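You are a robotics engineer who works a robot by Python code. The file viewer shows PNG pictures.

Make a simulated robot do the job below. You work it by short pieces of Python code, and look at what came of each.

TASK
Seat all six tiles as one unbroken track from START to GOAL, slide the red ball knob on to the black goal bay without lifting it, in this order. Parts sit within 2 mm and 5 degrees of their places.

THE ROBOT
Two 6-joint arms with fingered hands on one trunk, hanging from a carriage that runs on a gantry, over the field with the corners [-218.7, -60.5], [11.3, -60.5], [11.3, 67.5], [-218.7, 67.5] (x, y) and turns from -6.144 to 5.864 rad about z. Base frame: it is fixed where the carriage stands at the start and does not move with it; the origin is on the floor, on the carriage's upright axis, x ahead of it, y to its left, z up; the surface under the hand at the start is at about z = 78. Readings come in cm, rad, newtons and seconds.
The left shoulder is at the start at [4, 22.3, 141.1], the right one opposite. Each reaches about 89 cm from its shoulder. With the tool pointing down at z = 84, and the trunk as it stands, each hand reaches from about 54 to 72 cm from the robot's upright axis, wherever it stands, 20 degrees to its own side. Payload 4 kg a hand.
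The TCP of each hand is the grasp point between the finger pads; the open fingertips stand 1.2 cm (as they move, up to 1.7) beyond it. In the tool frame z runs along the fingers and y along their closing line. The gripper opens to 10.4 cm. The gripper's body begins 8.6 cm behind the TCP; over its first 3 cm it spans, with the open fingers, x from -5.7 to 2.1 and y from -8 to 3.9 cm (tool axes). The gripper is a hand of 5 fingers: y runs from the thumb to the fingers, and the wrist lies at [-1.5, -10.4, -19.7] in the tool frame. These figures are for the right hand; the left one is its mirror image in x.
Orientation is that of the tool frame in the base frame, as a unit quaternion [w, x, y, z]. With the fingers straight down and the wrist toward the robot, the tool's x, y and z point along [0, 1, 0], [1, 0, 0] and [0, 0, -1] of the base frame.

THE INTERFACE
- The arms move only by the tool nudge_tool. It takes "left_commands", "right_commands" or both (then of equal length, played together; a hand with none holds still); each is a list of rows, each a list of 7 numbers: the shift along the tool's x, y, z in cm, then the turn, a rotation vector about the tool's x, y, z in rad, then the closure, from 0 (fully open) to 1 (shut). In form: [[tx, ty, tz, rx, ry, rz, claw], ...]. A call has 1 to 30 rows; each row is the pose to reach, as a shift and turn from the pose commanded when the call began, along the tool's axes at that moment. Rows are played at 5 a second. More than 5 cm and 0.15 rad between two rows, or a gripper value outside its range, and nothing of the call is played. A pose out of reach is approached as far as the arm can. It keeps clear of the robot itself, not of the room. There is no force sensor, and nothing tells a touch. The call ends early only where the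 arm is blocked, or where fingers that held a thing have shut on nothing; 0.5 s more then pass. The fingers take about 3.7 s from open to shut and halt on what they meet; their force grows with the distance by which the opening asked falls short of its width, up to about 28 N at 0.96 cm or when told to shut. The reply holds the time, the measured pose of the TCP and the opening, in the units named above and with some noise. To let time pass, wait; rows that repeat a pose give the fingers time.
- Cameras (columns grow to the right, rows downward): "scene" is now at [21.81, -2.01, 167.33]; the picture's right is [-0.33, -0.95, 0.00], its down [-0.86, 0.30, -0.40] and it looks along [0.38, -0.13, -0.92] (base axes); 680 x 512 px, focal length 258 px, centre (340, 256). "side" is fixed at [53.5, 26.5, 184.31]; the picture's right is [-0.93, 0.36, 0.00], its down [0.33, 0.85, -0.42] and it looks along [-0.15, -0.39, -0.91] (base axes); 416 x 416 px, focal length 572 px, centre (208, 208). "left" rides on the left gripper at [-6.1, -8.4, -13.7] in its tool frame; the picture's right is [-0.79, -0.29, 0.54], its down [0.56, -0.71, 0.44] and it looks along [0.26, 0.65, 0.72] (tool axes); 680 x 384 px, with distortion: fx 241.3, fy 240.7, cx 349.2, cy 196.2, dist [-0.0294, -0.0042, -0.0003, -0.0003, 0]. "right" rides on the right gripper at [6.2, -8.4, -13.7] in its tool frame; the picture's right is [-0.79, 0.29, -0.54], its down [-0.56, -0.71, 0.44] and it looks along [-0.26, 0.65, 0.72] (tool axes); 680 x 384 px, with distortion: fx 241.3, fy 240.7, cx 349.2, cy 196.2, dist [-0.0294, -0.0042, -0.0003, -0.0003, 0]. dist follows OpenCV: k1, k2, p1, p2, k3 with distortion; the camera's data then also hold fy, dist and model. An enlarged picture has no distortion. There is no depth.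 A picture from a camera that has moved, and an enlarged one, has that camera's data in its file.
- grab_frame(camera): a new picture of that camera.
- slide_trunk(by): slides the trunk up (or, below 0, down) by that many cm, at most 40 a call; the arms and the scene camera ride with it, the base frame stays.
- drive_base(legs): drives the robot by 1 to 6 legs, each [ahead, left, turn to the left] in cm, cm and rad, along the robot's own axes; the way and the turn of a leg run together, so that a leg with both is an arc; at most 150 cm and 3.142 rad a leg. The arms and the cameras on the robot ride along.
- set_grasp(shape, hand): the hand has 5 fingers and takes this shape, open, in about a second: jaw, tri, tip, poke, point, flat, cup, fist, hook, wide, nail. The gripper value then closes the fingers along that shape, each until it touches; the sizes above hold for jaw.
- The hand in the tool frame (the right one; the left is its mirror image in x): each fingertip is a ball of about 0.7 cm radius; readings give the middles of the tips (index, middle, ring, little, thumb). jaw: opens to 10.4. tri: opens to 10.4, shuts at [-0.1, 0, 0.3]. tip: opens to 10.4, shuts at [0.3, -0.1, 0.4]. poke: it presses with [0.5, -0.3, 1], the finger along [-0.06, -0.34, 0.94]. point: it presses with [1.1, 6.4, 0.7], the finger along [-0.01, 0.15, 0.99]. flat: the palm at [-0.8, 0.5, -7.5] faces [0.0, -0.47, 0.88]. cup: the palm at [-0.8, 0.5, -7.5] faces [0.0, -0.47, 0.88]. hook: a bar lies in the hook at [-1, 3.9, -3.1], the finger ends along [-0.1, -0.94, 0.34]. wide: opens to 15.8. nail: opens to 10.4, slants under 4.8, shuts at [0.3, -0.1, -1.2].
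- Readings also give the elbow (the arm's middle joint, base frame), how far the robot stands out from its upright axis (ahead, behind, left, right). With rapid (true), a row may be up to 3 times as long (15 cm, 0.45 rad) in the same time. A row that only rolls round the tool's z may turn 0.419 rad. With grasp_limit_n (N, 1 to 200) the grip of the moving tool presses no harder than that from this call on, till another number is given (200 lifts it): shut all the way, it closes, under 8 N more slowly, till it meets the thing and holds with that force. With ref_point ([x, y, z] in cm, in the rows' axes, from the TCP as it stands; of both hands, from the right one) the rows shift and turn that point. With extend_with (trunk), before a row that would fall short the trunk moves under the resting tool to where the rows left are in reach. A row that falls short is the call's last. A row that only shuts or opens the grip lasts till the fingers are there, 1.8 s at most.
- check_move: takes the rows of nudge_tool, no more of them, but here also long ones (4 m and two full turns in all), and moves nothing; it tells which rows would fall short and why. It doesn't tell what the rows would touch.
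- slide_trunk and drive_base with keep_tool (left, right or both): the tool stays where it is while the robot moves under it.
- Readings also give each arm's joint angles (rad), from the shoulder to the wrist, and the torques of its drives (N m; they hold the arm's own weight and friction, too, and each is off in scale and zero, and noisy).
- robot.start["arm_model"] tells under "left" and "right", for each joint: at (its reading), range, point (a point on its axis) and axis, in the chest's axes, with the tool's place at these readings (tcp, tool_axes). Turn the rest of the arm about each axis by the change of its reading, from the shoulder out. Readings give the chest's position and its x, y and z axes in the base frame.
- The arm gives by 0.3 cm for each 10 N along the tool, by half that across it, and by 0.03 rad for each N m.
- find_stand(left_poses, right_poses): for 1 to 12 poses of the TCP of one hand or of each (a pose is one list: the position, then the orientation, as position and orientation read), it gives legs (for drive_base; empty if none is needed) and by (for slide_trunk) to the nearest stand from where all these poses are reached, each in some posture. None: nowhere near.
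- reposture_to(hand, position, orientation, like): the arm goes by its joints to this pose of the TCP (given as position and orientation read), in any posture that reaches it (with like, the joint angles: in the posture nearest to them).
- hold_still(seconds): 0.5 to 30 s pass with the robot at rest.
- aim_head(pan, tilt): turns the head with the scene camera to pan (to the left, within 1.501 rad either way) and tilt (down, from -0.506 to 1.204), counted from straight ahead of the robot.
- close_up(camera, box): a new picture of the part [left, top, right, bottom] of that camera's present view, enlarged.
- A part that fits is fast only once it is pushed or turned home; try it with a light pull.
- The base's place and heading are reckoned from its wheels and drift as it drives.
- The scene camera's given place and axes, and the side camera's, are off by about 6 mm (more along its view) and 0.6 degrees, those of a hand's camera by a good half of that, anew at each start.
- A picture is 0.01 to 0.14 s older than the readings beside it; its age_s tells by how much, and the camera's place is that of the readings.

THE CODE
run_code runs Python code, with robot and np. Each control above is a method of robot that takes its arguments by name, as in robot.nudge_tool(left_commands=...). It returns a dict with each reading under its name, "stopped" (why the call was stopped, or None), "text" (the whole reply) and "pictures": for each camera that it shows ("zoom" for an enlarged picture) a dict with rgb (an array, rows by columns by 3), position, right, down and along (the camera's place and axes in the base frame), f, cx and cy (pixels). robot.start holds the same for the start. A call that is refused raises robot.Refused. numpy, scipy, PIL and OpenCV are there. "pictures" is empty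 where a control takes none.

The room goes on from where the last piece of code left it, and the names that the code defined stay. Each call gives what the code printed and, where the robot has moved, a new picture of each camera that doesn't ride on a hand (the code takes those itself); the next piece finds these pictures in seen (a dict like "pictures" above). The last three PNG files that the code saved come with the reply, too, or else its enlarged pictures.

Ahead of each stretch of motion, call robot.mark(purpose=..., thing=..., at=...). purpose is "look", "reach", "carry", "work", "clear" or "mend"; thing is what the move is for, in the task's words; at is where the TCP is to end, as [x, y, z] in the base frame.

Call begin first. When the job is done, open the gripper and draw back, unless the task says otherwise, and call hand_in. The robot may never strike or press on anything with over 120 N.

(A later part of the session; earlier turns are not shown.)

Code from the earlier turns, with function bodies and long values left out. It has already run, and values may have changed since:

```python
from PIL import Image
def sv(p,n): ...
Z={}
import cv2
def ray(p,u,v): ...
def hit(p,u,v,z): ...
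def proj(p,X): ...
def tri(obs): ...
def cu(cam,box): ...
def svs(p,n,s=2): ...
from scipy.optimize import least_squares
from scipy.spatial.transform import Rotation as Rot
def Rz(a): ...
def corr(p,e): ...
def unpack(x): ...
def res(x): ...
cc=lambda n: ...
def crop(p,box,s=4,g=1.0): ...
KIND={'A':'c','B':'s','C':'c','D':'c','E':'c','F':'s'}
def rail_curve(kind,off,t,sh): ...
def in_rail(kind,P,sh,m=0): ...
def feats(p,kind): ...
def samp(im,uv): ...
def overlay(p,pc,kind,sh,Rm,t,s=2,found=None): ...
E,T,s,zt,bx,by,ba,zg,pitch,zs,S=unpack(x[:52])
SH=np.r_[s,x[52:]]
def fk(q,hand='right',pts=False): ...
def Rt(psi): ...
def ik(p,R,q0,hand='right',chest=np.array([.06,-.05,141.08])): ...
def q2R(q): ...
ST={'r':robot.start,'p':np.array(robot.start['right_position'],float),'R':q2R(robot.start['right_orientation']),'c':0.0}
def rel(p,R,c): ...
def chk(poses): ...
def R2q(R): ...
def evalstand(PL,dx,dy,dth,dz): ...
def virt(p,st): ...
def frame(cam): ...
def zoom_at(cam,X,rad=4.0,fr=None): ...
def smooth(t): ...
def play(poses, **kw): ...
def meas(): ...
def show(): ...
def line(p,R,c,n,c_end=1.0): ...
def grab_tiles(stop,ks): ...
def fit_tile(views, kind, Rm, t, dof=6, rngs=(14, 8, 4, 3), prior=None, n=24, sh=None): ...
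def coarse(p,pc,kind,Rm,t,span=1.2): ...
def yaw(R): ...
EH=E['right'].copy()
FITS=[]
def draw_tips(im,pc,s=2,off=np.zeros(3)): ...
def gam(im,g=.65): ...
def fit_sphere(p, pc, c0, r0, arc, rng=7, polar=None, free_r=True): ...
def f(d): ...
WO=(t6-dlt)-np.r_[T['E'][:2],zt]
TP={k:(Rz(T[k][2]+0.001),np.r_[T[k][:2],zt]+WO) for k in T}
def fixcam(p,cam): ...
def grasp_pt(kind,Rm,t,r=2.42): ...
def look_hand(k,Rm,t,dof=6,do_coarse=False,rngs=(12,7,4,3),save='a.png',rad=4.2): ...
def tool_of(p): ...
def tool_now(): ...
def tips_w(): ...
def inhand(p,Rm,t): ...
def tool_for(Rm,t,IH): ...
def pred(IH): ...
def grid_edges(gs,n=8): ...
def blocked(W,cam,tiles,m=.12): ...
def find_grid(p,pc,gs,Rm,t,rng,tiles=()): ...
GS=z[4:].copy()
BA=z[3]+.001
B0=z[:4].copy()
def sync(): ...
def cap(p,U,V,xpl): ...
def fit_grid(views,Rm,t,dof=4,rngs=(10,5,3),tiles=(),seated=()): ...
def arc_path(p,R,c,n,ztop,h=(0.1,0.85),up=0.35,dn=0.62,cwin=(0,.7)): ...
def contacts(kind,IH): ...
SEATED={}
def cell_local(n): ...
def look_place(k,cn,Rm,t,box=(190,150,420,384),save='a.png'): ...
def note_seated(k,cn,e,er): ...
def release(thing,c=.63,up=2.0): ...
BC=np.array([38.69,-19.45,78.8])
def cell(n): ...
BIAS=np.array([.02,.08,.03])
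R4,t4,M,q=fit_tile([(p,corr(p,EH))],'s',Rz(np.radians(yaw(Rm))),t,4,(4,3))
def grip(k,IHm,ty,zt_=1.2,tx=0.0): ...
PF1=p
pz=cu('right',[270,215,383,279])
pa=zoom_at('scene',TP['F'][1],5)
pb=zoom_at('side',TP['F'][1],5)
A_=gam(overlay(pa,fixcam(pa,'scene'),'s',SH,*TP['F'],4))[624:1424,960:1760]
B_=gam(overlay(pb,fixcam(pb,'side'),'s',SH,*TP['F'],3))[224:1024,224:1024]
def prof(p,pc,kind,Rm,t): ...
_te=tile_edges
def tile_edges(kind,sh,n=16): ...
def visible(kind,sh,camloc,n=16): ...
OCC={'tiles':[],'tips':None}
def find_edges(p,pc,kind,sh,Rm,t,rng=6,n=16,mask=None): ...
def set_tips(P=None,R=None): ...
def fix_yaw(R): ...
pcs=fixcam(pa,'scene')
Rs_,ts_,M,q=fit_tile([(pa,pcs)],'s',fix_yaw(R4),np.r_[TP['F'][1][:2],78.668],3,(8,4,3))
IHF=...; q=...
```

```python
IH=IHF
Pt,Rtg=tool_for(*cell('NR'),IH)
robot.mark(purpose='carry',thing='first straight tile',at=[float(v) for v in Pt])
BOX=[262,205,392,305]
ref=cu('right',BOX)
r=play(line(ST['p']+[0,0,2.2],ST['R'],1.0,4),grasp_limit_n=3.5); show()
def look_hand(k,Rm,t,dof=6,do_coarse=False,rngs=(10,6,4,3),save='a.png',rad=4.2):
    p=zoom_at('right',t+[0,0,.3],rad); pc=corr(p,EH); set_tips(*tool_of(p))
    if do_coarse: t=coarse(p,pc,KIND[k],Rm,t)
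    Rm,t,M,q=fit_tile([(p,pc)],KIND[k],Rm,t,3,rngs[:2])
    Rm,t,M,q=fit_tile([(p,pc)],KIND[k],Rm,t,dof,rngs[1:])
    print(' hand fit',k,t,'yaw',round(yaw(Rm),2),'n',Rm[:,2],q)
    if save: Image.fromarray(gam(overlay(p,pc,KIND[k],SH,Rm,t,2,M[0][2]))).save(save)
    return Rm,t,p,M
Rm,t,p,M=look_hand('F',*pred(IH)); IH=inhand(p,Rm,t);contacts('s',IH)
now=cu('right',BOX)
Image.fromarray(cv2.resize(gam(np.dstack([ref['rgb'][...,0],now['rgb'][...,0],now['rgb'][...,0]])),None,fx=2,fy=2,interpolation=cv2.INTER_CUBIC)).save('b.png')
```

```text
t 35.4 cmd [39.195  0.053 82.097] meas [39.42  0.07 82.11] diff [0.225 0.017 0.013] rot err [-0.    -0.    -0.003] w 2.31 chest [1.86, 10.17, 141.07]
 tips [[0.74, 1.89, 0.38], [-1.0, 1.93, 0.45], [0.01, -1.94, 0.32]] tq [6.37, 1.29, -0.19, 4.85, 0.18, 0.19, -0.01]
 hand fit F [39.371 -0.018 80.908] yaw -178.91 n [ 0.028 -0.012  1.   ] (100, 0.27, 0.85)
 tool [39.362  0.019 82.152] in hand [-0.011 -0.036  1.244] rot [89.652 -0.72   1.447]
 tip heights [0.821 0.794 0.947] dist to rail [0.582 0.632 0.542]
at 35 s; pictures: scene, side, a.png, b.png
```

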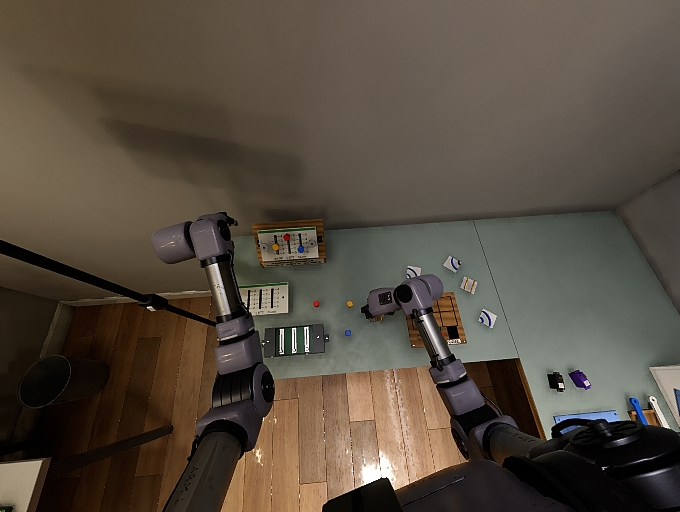

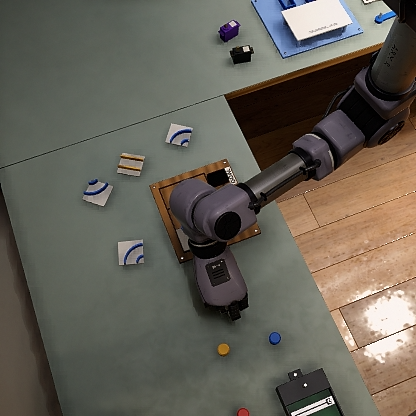

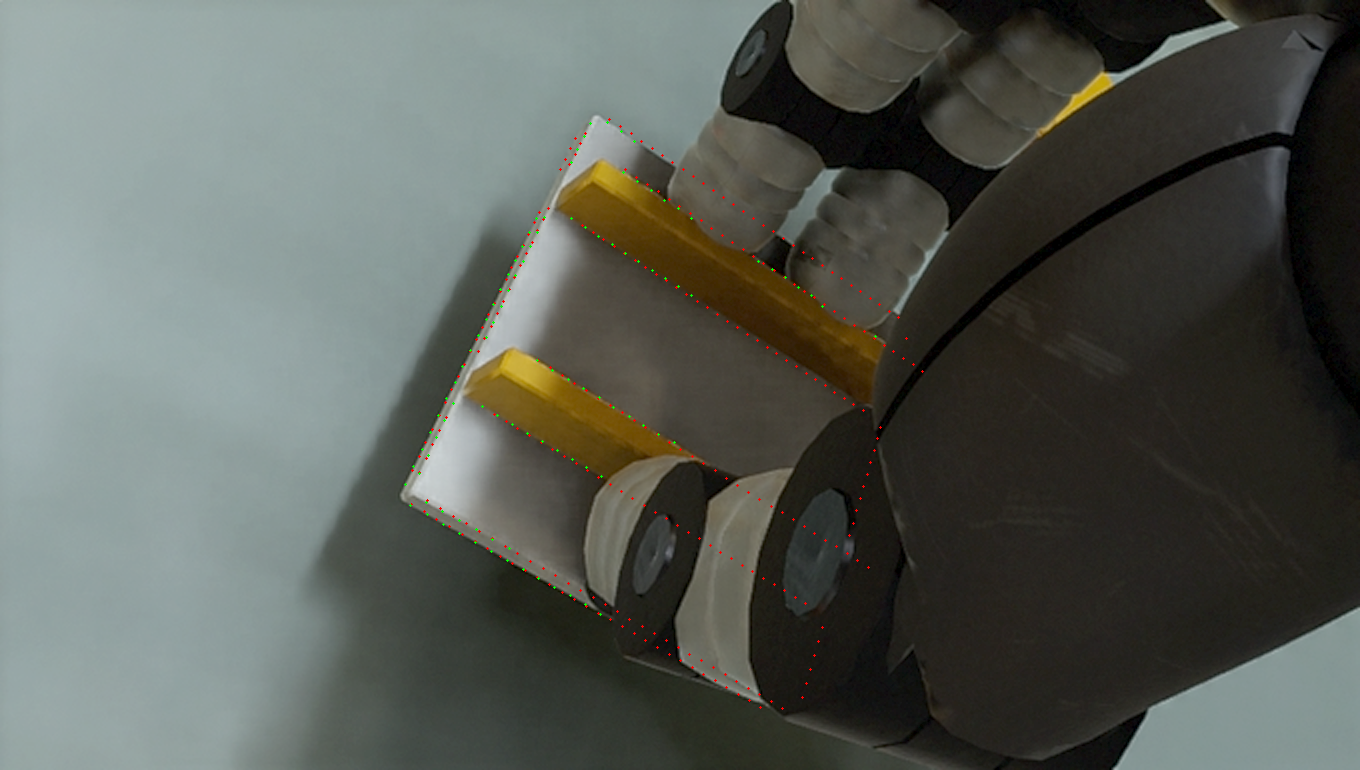

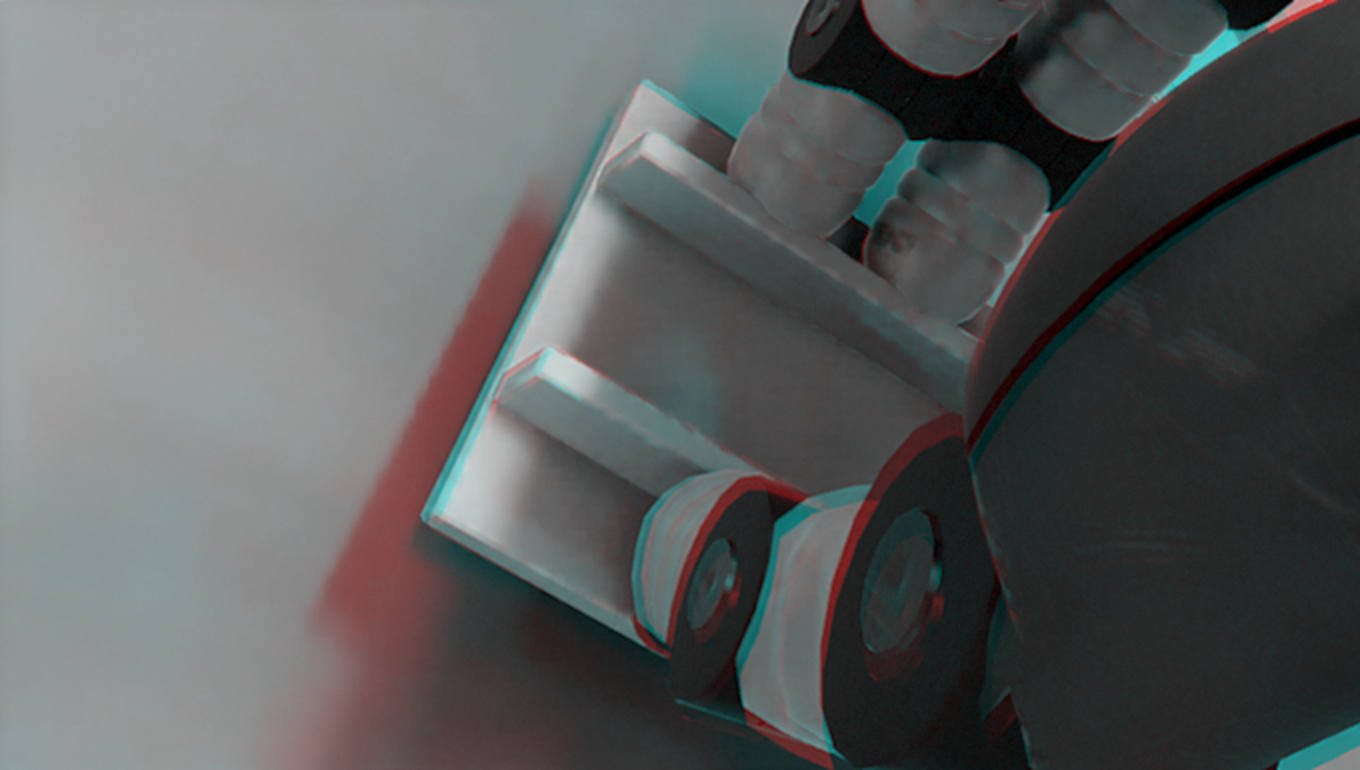

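```python
def tool_for(Rm,t,IH,level=False):
    R=Rm@IH[0].T
    if level: R=Rt(np.degrees(np.arctan2(R[1,1],R[0,1])))
    return t-R@IH[1],R
Pt,Rtg=tool_for(*cell('NR'),IH,True);print(Pt)
r=play(arc_path(Pt+[.35,0,.55]-BIAS,Rtg,1.0,16,82.9,h=(0,.8),up=.25,dn=.68)); show()
def seated_world(Rg=None,tg=None):
    Rg=Rz(BA) if Rg is None else Rg; tg=BC if tg is None else tg
    return [(KIND[kk],Rg@R_,tg+Rg@t_) for kk,R_,t_ in SEATED.values()]
OCC['tiles']=seated_world()
if not r['stopped']:
    IH,e,er,(Rm,t)=look_place('F','NR',*pred(IH))
    pa=zoom_at('scene',t+[0,3,0],8); Image.fromarray(gam(overlay(pa,fixcam(pa,'scene'),'s',SH,Rm,t-[.06,-.07,-.05],2))).save('c.png')
```

```text
[ 36.133 -24.419  80.494]
t 38.9 cmd [ 36.463 -24.499  81.014] meas [ 36.47 -24.57  80.96] diff [ 0.007 -0.071 -0.054] rot err [0.    0.002 0.001] w 2.31 chest [1.85, 10.17, 141.07]
 tips [[0.74, 1.89, 0.38], [-1.0, 1.93, 0.45], [0.01, -1.94, 0.32]] tq [3.44, 9.59, -0.03, 2.77, 0.02, 0.03, 0.0]
 hand fit F [ 36.498 -24.469  79.955] yaw -180.0 n [ 0.003 -0.016  1.   ] (124, 0.35, 0.82)
 tool [ 36.502 -24.415  81.116] in hand [ 0.002 -0.051  1.162] rot [89.787 -1.014  0.008]
 tip heights [0.747 0.677 0.875] dist to rail [0.602 0.647 0.524]
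 board [ 38.841 -19.375  78.922] -0.27 [0.003 0.002 1.   ] (82, 0.14, 0.98)
 tile in pocket [ 0.189 -0.085  1.019] [0.987 0.022 0.27 ]
at 39 s; pictures: scene, side, a.png, b.png, c.png
```

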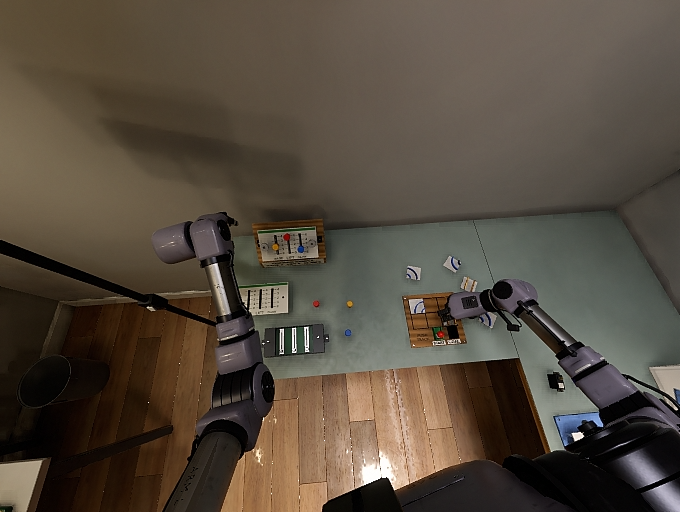

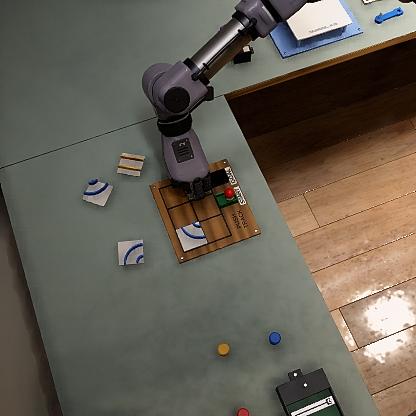

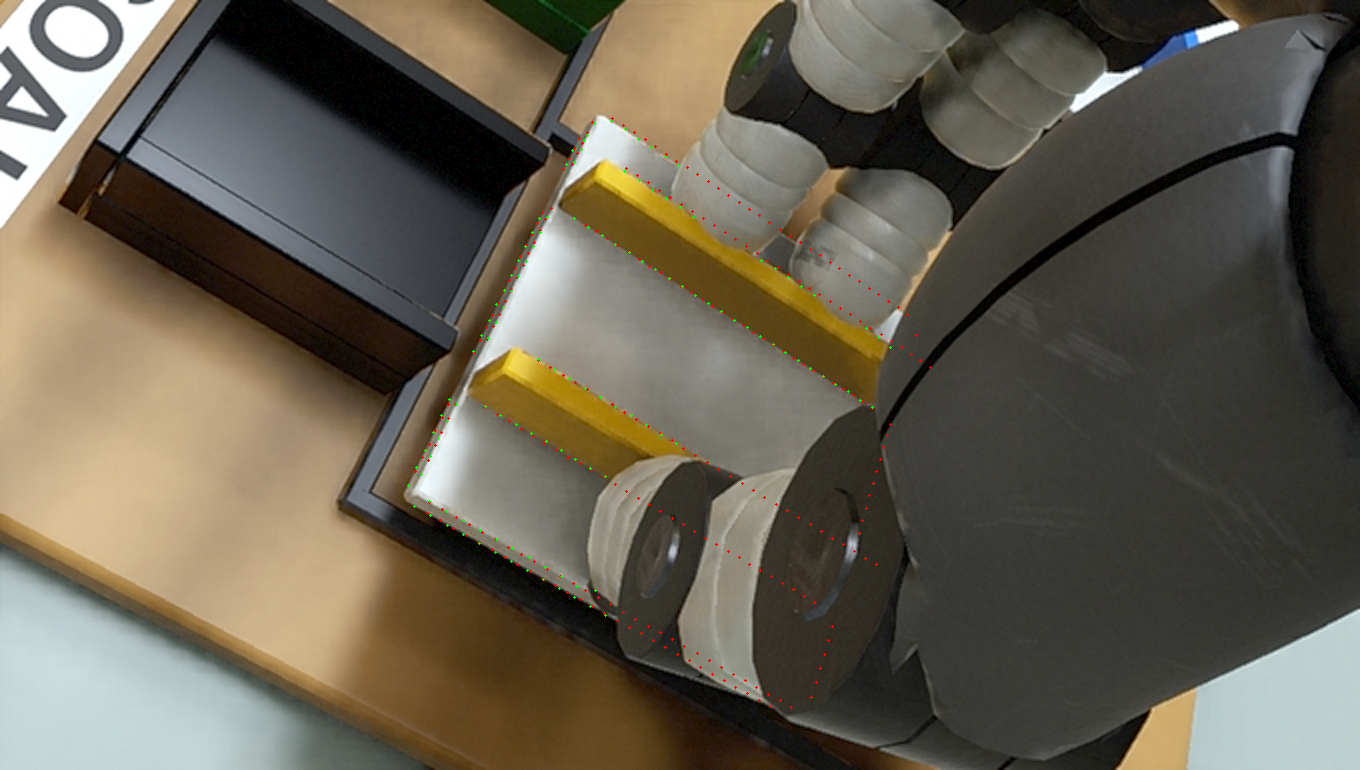

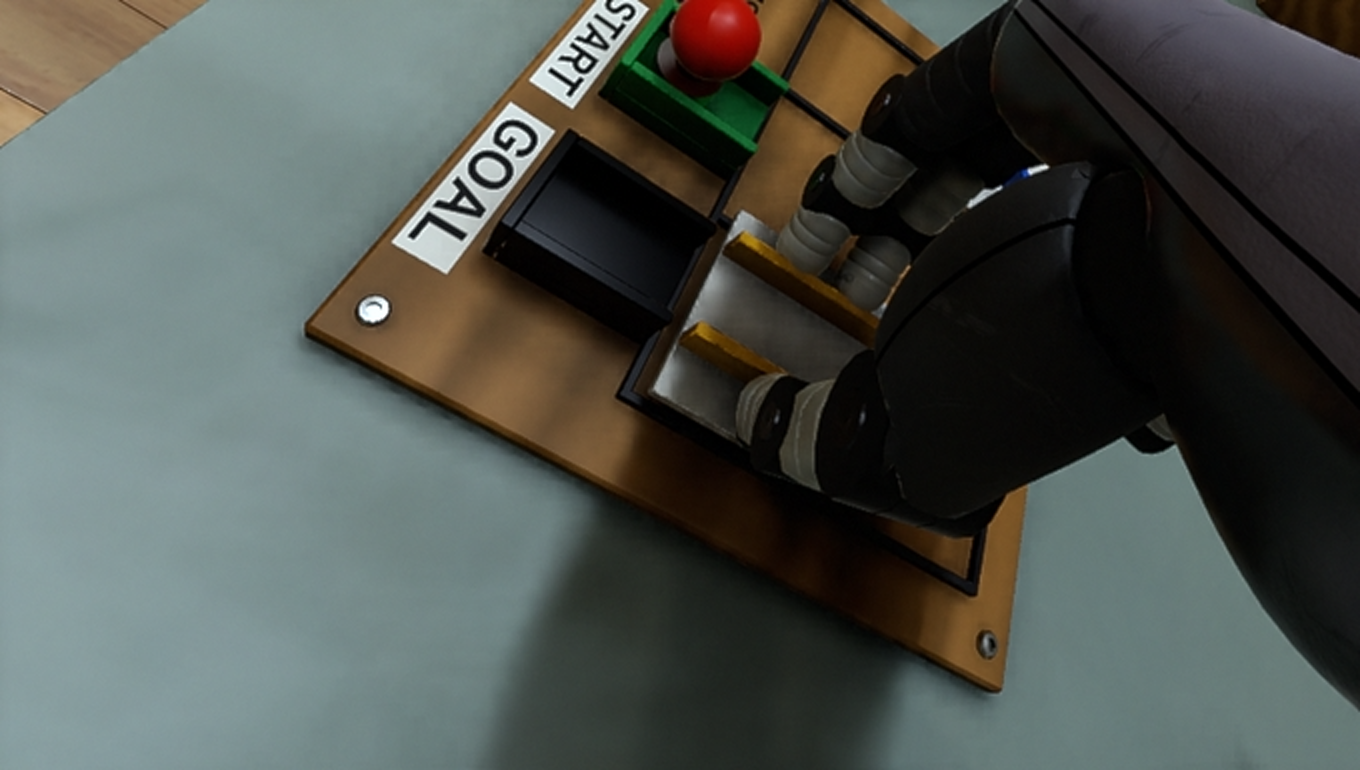

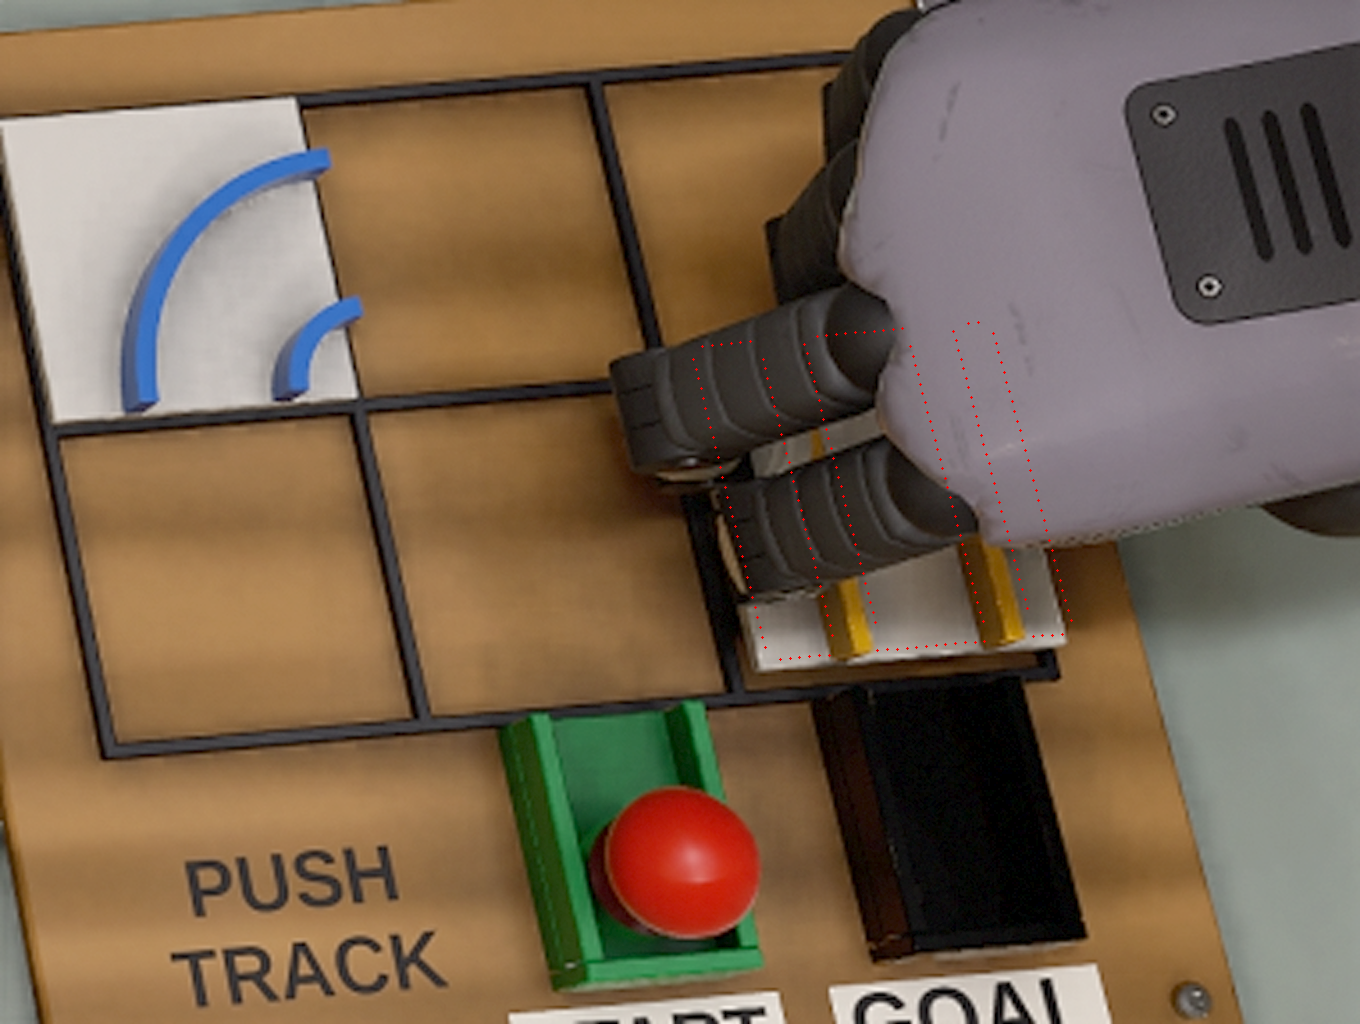

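```python
def to_board(pc,Rg,tg):
    q=dict(pc);q['position']=Rg.T@(pc['position']-tg)
    for a in ('right','down','along'): q[a]=Rg.T@pc[a]
    return q
def seated_local(): return [(KIND[kk],R_,t_) for kk,R_,t_ in SEATED.values()]
def localize(views,Rg,tg,held=(),dof=6,rngs=(10,5,3,3),rot_prior=None):
    # board pose from ribs and seated tiles; held: tiles in the board frame that only hide things
    sel={6:[0,1,2,3,4,5],4:[0,1,2,5],3:[0,1,5],2:[0,1]}[dof];PG=grid_edges(GS)[0];R_init=Rg.copy()
    tips=OCC['tips'];OCC['tips']=None
    for rng in rngs:
        OCC['tiles']=seated_local()+list(held);M=[]
        for p,pc in views:
            pb=to_board(pc,Rg,tg)
            i,pts,nn=find_grid(p,pb,GS,np.eye(3),np.zeros(3),rng,OCC['tiles'])
            if len(i): M.append((pc,PG[i],pts,nn))
            for kind,R_,t_ in seated_local():
                i,pts,nn=find_edges(p,pb,kind,SH,R_,t_,rng,12)
                if len(i): M.append((pc,tile_edges(kind,SH,12)[0][i]@R_.T+t_,pts,nn))
        def f(z):
            d=np.zeros(6);d[sel]=z;R2=Rot.from_rotvec(d[3:]).as_matrix()@Rg
            return np.concatenate([((proj(pc,P@R2.T+tg+d[:3])-pts)*nn).sum(1) for pc,P,pts,nn in M]+[np.tile(Rot.from_matrix(R2@R_init.T).as_rotvec()/.02,4 if rng<6 else 40)])
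        s=least_squares(f,np.zeros(len(sel)),loss='soft_l1',f_scale=max(.4,rng/8));s=least_squares(f,s.x,loss='cauchy',f_scale=max(.4,rng/8))
        d=np.zeros(6);d[sel]=s.x;Rg=Rot.from_rotvec(d[3:]).as_matrix()@Rg;tg=tg+d[:3]
    OCC['tips']=tips
    return Rg,tg,(len(s.fun)-12,round(float(np.median(np.abs(s.fun))),2),round(float(np.mean(np.abs(s.fun)<1)),2))
def fixed_view(cam,held=(),centre=(0,0,0.5),rad=9):
    p=zoom_at(cam,BC+np.array(centre),rad);pc=fixcam(p,cam)
    Rg,tg,q=localize([(p,pc)],Rz(B0[3]),B0[:3]+WO,held,3,(5,3,2)); print(' ',cam,'board',tg-B0[:3]-WO,round(yaw(Rg),2),q)
    return p,to_board(pc,Rg,tg)
def look2(k,cn,Rm,t,cams=('scene',),box=(190,150,420,384),pics=True):
    OCC['tiles']=seated_world()
    Rm,t,p,M=look_hand(k,Rm,t,save=None); ih=inhand(p,Rm,t)
    p2=cu('right',box); vs=[(q_,corr(q_,EH)) for q_ in (p,p2)]
    held=[(KIND[k],Rz(-BA)@Rm,Rz(-BA)@(t-BC))]
    Rg,tg,q=localize(vs,Rz(BA),BC,held,6,(12,7,3,3));print(' board',tg,round(yaw(Rg),2),Rg[:,2],q)
    Rl,tl=Rg.T@Rm,Rg.T@(t-tg);Rc,tc=cell_local(cn);held=[(KIND[k],Rl,tl)]
    print(' hand only',tl-tc,np.degrees(Rot.from_matrix(Rl@Rc.T).as_rotvec()))
    P,R=tool_of(p);Pl,RL=Rg.T@(P-tg),Rg.T@R;set_tips(Pl,RL)
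    views=[(p,to_board(vs[0][1],Rg,tg))]+[fixed_view(c,held) for c in cams]
    OCC['tiles']=seated_local()
    Rl,tl,M,q=fit_tile(views,KIND[k],Rl,tl,6,(4,3,2))
    e=tl-tc;er=Rot.from_matrix(Rl@Rc.T).as_rotvec();ih=(RL.T@Rl,RL.T@(tl-Pl))
    print(' JOINT',e,np.degrees(er),q,[len(m[1]) for m in M],'in hand',ih[1]);contacts(KIND[k],ih)
    print(' cmd - tool(board)',ST['p']-Rz(BA)@Pl)
    if pics:
        for (pp,pb),m,n in zip(views,M,('a.png','b.png','c.png')):
            Image.fromarray(gam(overlay(pp,pb,KIND[k],SH,Rl,tl,2,m[2]))).save(n)
    return ih,e,er,(Rz(BA)@Rl,BC+Rz(BA)@tl)
IH,e,er,(Rm,t)=look2('F','NR',*pred(IH))
```

```text
hand fit F [ 36.499 -24.468  79.952] yaw -180.0 n [ 0.003 -0.015  1.   ] (125, 0.37, 0.82)
 tool [ 36.502 -24.415  81.116] in hand [ 0.    -0.05   1.164] rot [89.79  -0.996 -0.01 ]
 board [ 38.842 -19.375  78.918] -0.26 [0.003 0.002 1.   ] (97, 0.14, 0.94)
 hand only [ 0.187 -0.082  1.019] [ 0.966 -0.032  0.26 ]
  scene board [0.007 0.007 0.   ] -0.47 (207, 0.14, 0.99)
 JOINT [ 0.236 -0.017  0.899] [ 1.039 -1.11   0.134] (162, 0.37, 0.83) [117, 45] in hand [-0.05   0.014  1.284]
 tip heights [0.884 0.78  1.001] dist to rail [0.538 0.586 0.586]
 cmd - tool(board) [ 38.822 -19.461  78.831]
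at 39 s; pictures: a.png, b.png
```

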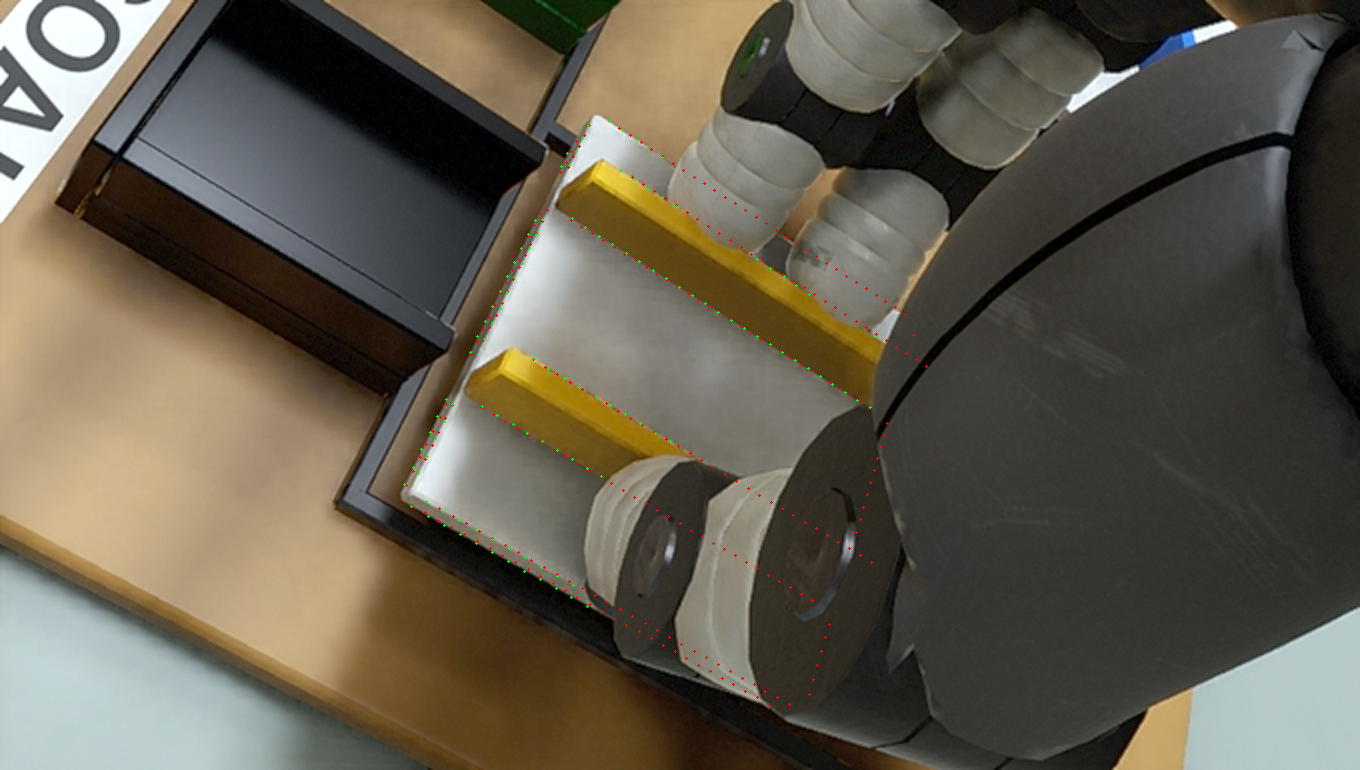

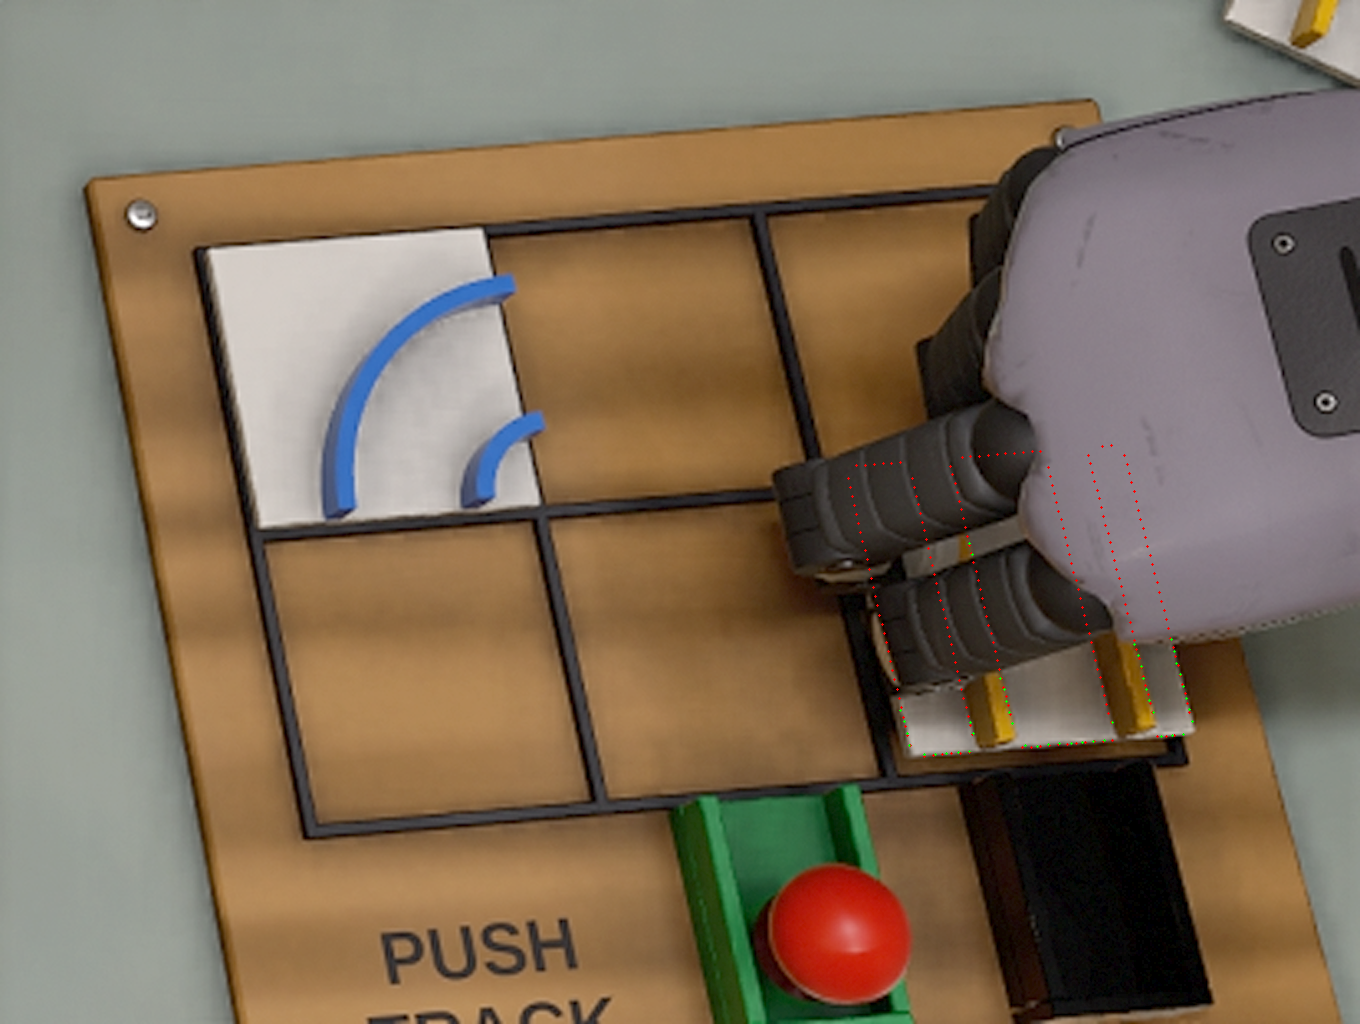

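```python
def align(e,er,z_to=0.8,goal=(0,0),tilt=0.0,n=2):
    d=Rz(BA)@np.array([goal[0]-e[0],goal[1]-e[1],z_to-e[2]])
    dR=Rot.from_rotvec(-er*[tilt,tilt,1]).as_matrix();R_=dR@ST['R']
    d=d+ST['R']@IH[1]-R_@IH[1];p0=ST['p'].copy()
    rows=[(p0+d*[min(1,(i+1)/(n-.6))]*2*0.5 if False else p0+d*np.array([min(1,(i+1)/max(1,n-1))]*2+[(i+1)/n]),R_,1.0) for i in range(n)]
    play(rows);show()
align(e,er,.8,tilt=.5)
IH,e,er,(Rm,t)=look2('F','NR',*pred(IH))
```

```text
t 39.6 cmd [ 36.239 -24.468  80.916] meas [ 36.18 -24.31  81.01] diff [-0.059  0.158  0.094] rot err [0.001 0.002 0.003] w 2.31 chest [1.85, 10.17, 141.07]
 tips [[0.74, 1.89, 0.38], [-1.0, 1.93, 0.45], [0.01, -1.94, 0.32]] tq [2.67, 10.07, -0.03, 3.04, 0.2, 0.15, -0.04]
 hand fit F [ 36.146 -24.493  79.765] yaw 179.82 n [ 0.009 -0.007  1.   ] (120, 0.29, 0.82)
 tool [ 36.155 -24.43   80.927] in hand [-0.005 -0.05   1.164] rot [89.72  -1.041 -0.2  ]
 board [ 38.795 -19.512  78.75 ] -0.4 [0.002 0.002 1.   ] (77, 0.12, 0.92)
 hand only [-0.105  0.021  1.   ] [0.496 0.423 0.215]
  scene board [0.009 0.003 0.   ] -0.46 (202, 0.15, 0.99)
 JOINT [-0.062  0.106  0.844] [0.883 0.244 0.217] (167, 0.33, 0.87) [118, 49] in hand [-0.05   0.036  1.318]
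 tip heights [0.897 0.814 1.047] dist to rail [0.523 0.57  0.6  ]
 cmd - tool(board) [ 38.882 -19.546  78.753]
at 40 s; pictures: scene, side, a.png, b.png
```

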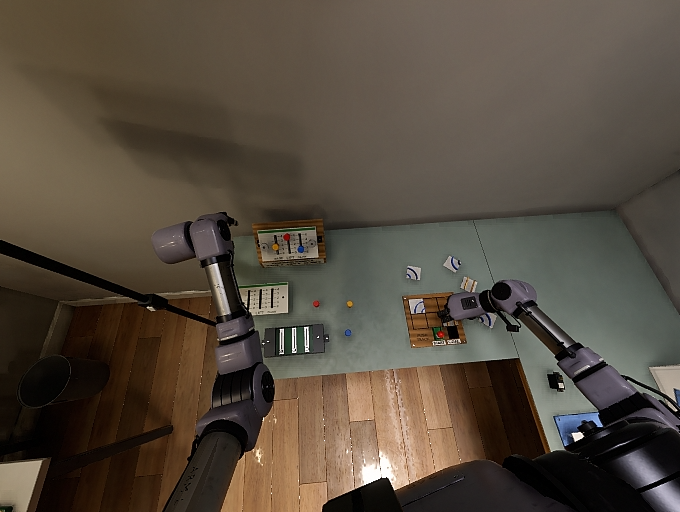

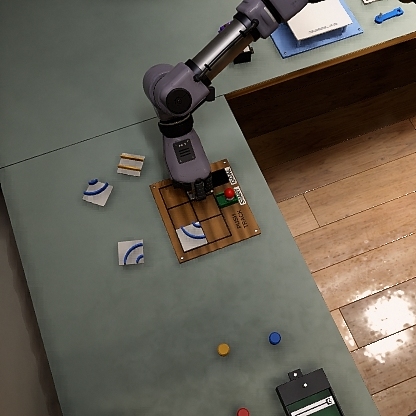

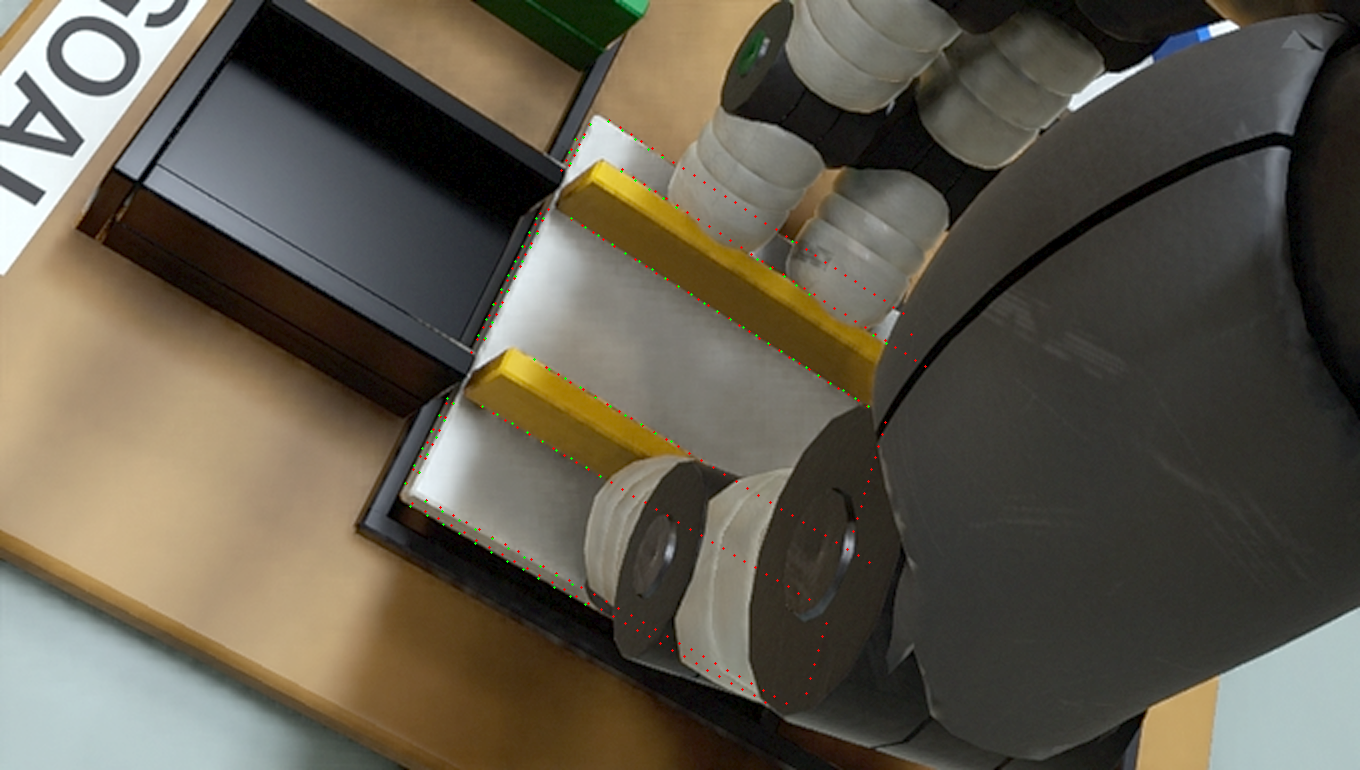

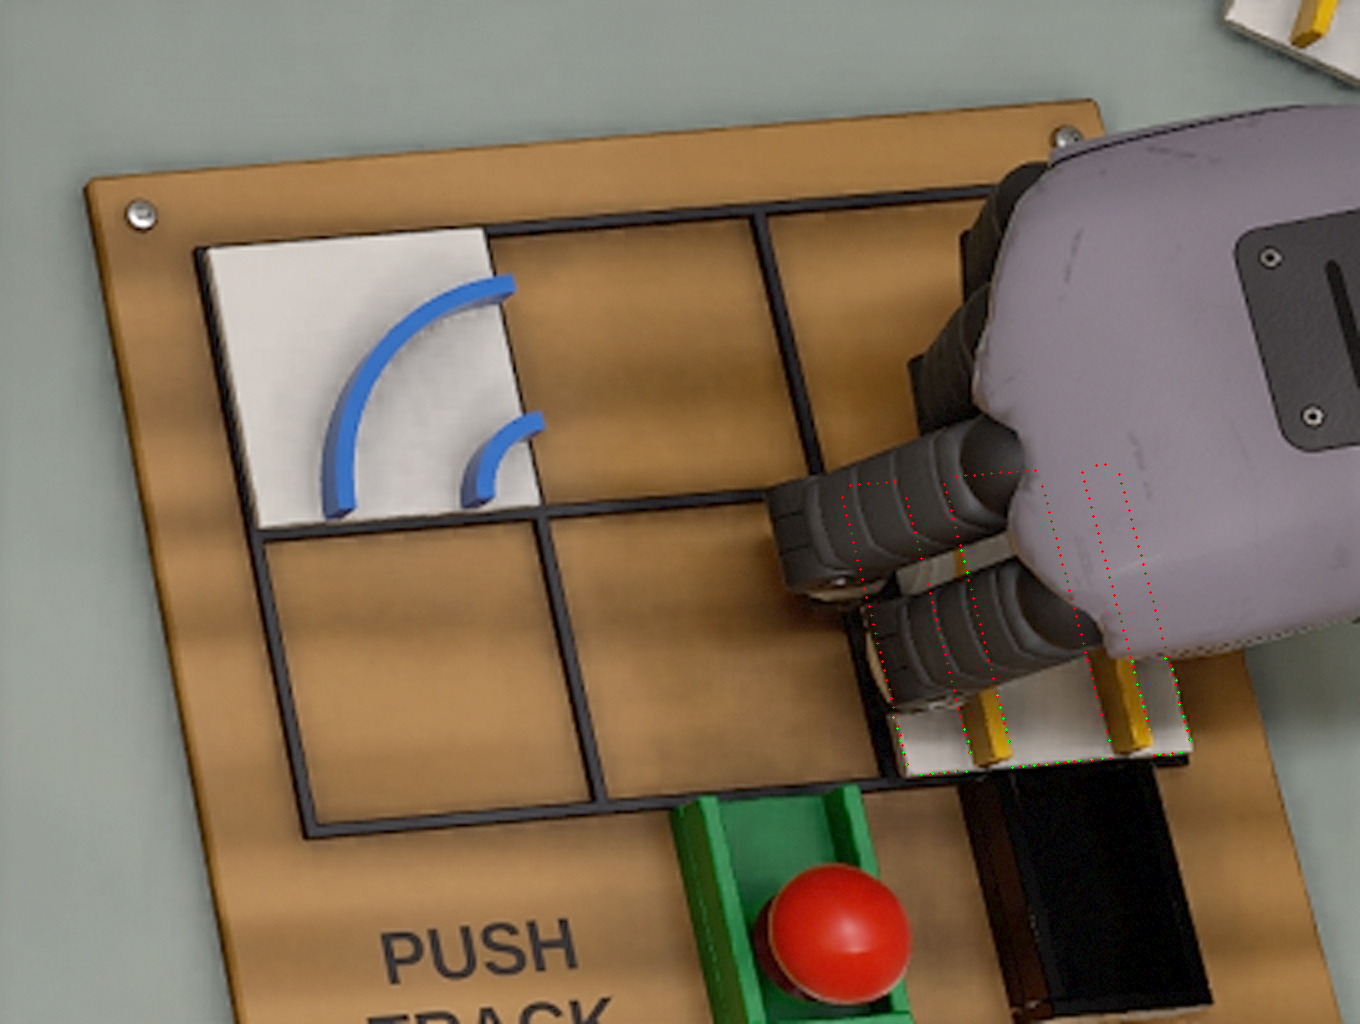

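```python
def sink(e,er,z_to,gain=.85,goal=(0,0),n=2,yawfix=True):
    d=Rz(BA)@np.array([(goal[0]-e[0])*gain,(goal[1]-e[1])*gain,z_to-e[2]])
    R_=Rz(-er[2])@ST['R'] if (yawfix and abs(er[2])>.006) else ST['R']
    d=d+ST['R']@IH[1]-R_@IH[1];p0=ST['p'].copy()
    play([(p0+d*np.array([1,1,(i+1)/n]),R_,1.0) for i in range(n)]);show()
sink(e,er,.73,gain=.75,n=1)
IH,e,er,(Rm,t)=look2('F','NR',*pred(IH))
if np.abs(e[:2]).max()<.06:
    sink(e,er,.42,gain=.5)
    IH,e,er,(Rm,t)=look2('F','NR',*pred(IH))
```

```text
t 39.9 cmd [ 36.285 -24.548  80.802] meas [ 36.31 -24.52  80.92] diff [0.025 0.028 0.118] rot err [0.001 0.002 0.003] w 2.31 chest [1.86, 10.17, 141.07]
 tips [[0.74, 1.89, 0.38], [-1.0, 1.93, 0.45], [0.01, -1.94, 0.32]] tq [3.35, 9.27, -0.22, 2.77, 0.17, 0.0, -0.03]
 hand fit F [ 36.21  -24.598  79.732] yaw 179.86 n [ 0.009 -0.01   1.   ] (123, 0.33, 0.8)
 tool [ 36.214 -24.546  80.91 ] in hand [-0.008 -0.041  1.179] rot [89.781 -1.064 -0.088]
 board [ 38.756 -19.522  78.86 ] -0.42 [-0.001 -0.     1.   ] (74, 0.12, 0.91)
 hand only [ 0.002 -0.072  0.875] [0.53  0.56  0.276]
  scene board [ 0.017 -0.001  0.   ] -0.46 (200, 0.15, 1.0)
 JOINT [0.039 0.004 0.736] [0.878 0.355 0.278] (173, 0.33, 0.84) [123, 50] in hand [-0.047  0.036  1.317]
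 tip heights [0.895 0.815 1.045] dist to rail [0.523 0.568 0.601]
 cmd - tool(board) [ 38.823 -19.523  78.749]
t 40.5 cmd [ 36.266 -24.55   80.486] meas [ 36.33 -24.44  80.64] diff [0.064 0.11  0.154] rot err [0.001 0.002 0.003] w 2.31 chest [1.86, 10.17, 141.07]
 tips [[0.74, 1.89, 0.38], [-1.0, 1.93, 0.45], [0.01, -1.94, 0.32]] tq [3.4, 9.6, -0.11, 2.89, 0.07, 0.05, -0.03]
 hand fit F [ 36.181 -24.532  79.477] yaw 179.56 n [-0.001 -0.008  1.   ] (120, 0.24, 0.78)
 tool [ 36.179 -24.473  80.64 ] in hand [-0.015 -0.049  1.163] rot [89.499 -0.981 -0.719]
 board [ 38.741 -19.476  78.858] -0.45 [-0.001 -0.001  1.   ] (79, 0.15, 0.91)
 hand only [-0.008 -0.053  0.625] [ 0.448 -0.01   0.012]
  scene board [ 0.011 -0.007  0.   ] -0.45 (198, 0.17, 1.0)
 JOINT [0.028 0.029 0.473] [0.81  0.08  0.105] (160, 0.27, 0.83) [112, 48] in hand [-0.053  0.035  1.314]
 tip heights [0.899 0.809 1.041] dist to rail [0.521 0.572 0.601]
 cmd - tool(board) [ 38.82  -19.552  78.699]
at 41 s; pictures: scene, side, a.png, b.png
```

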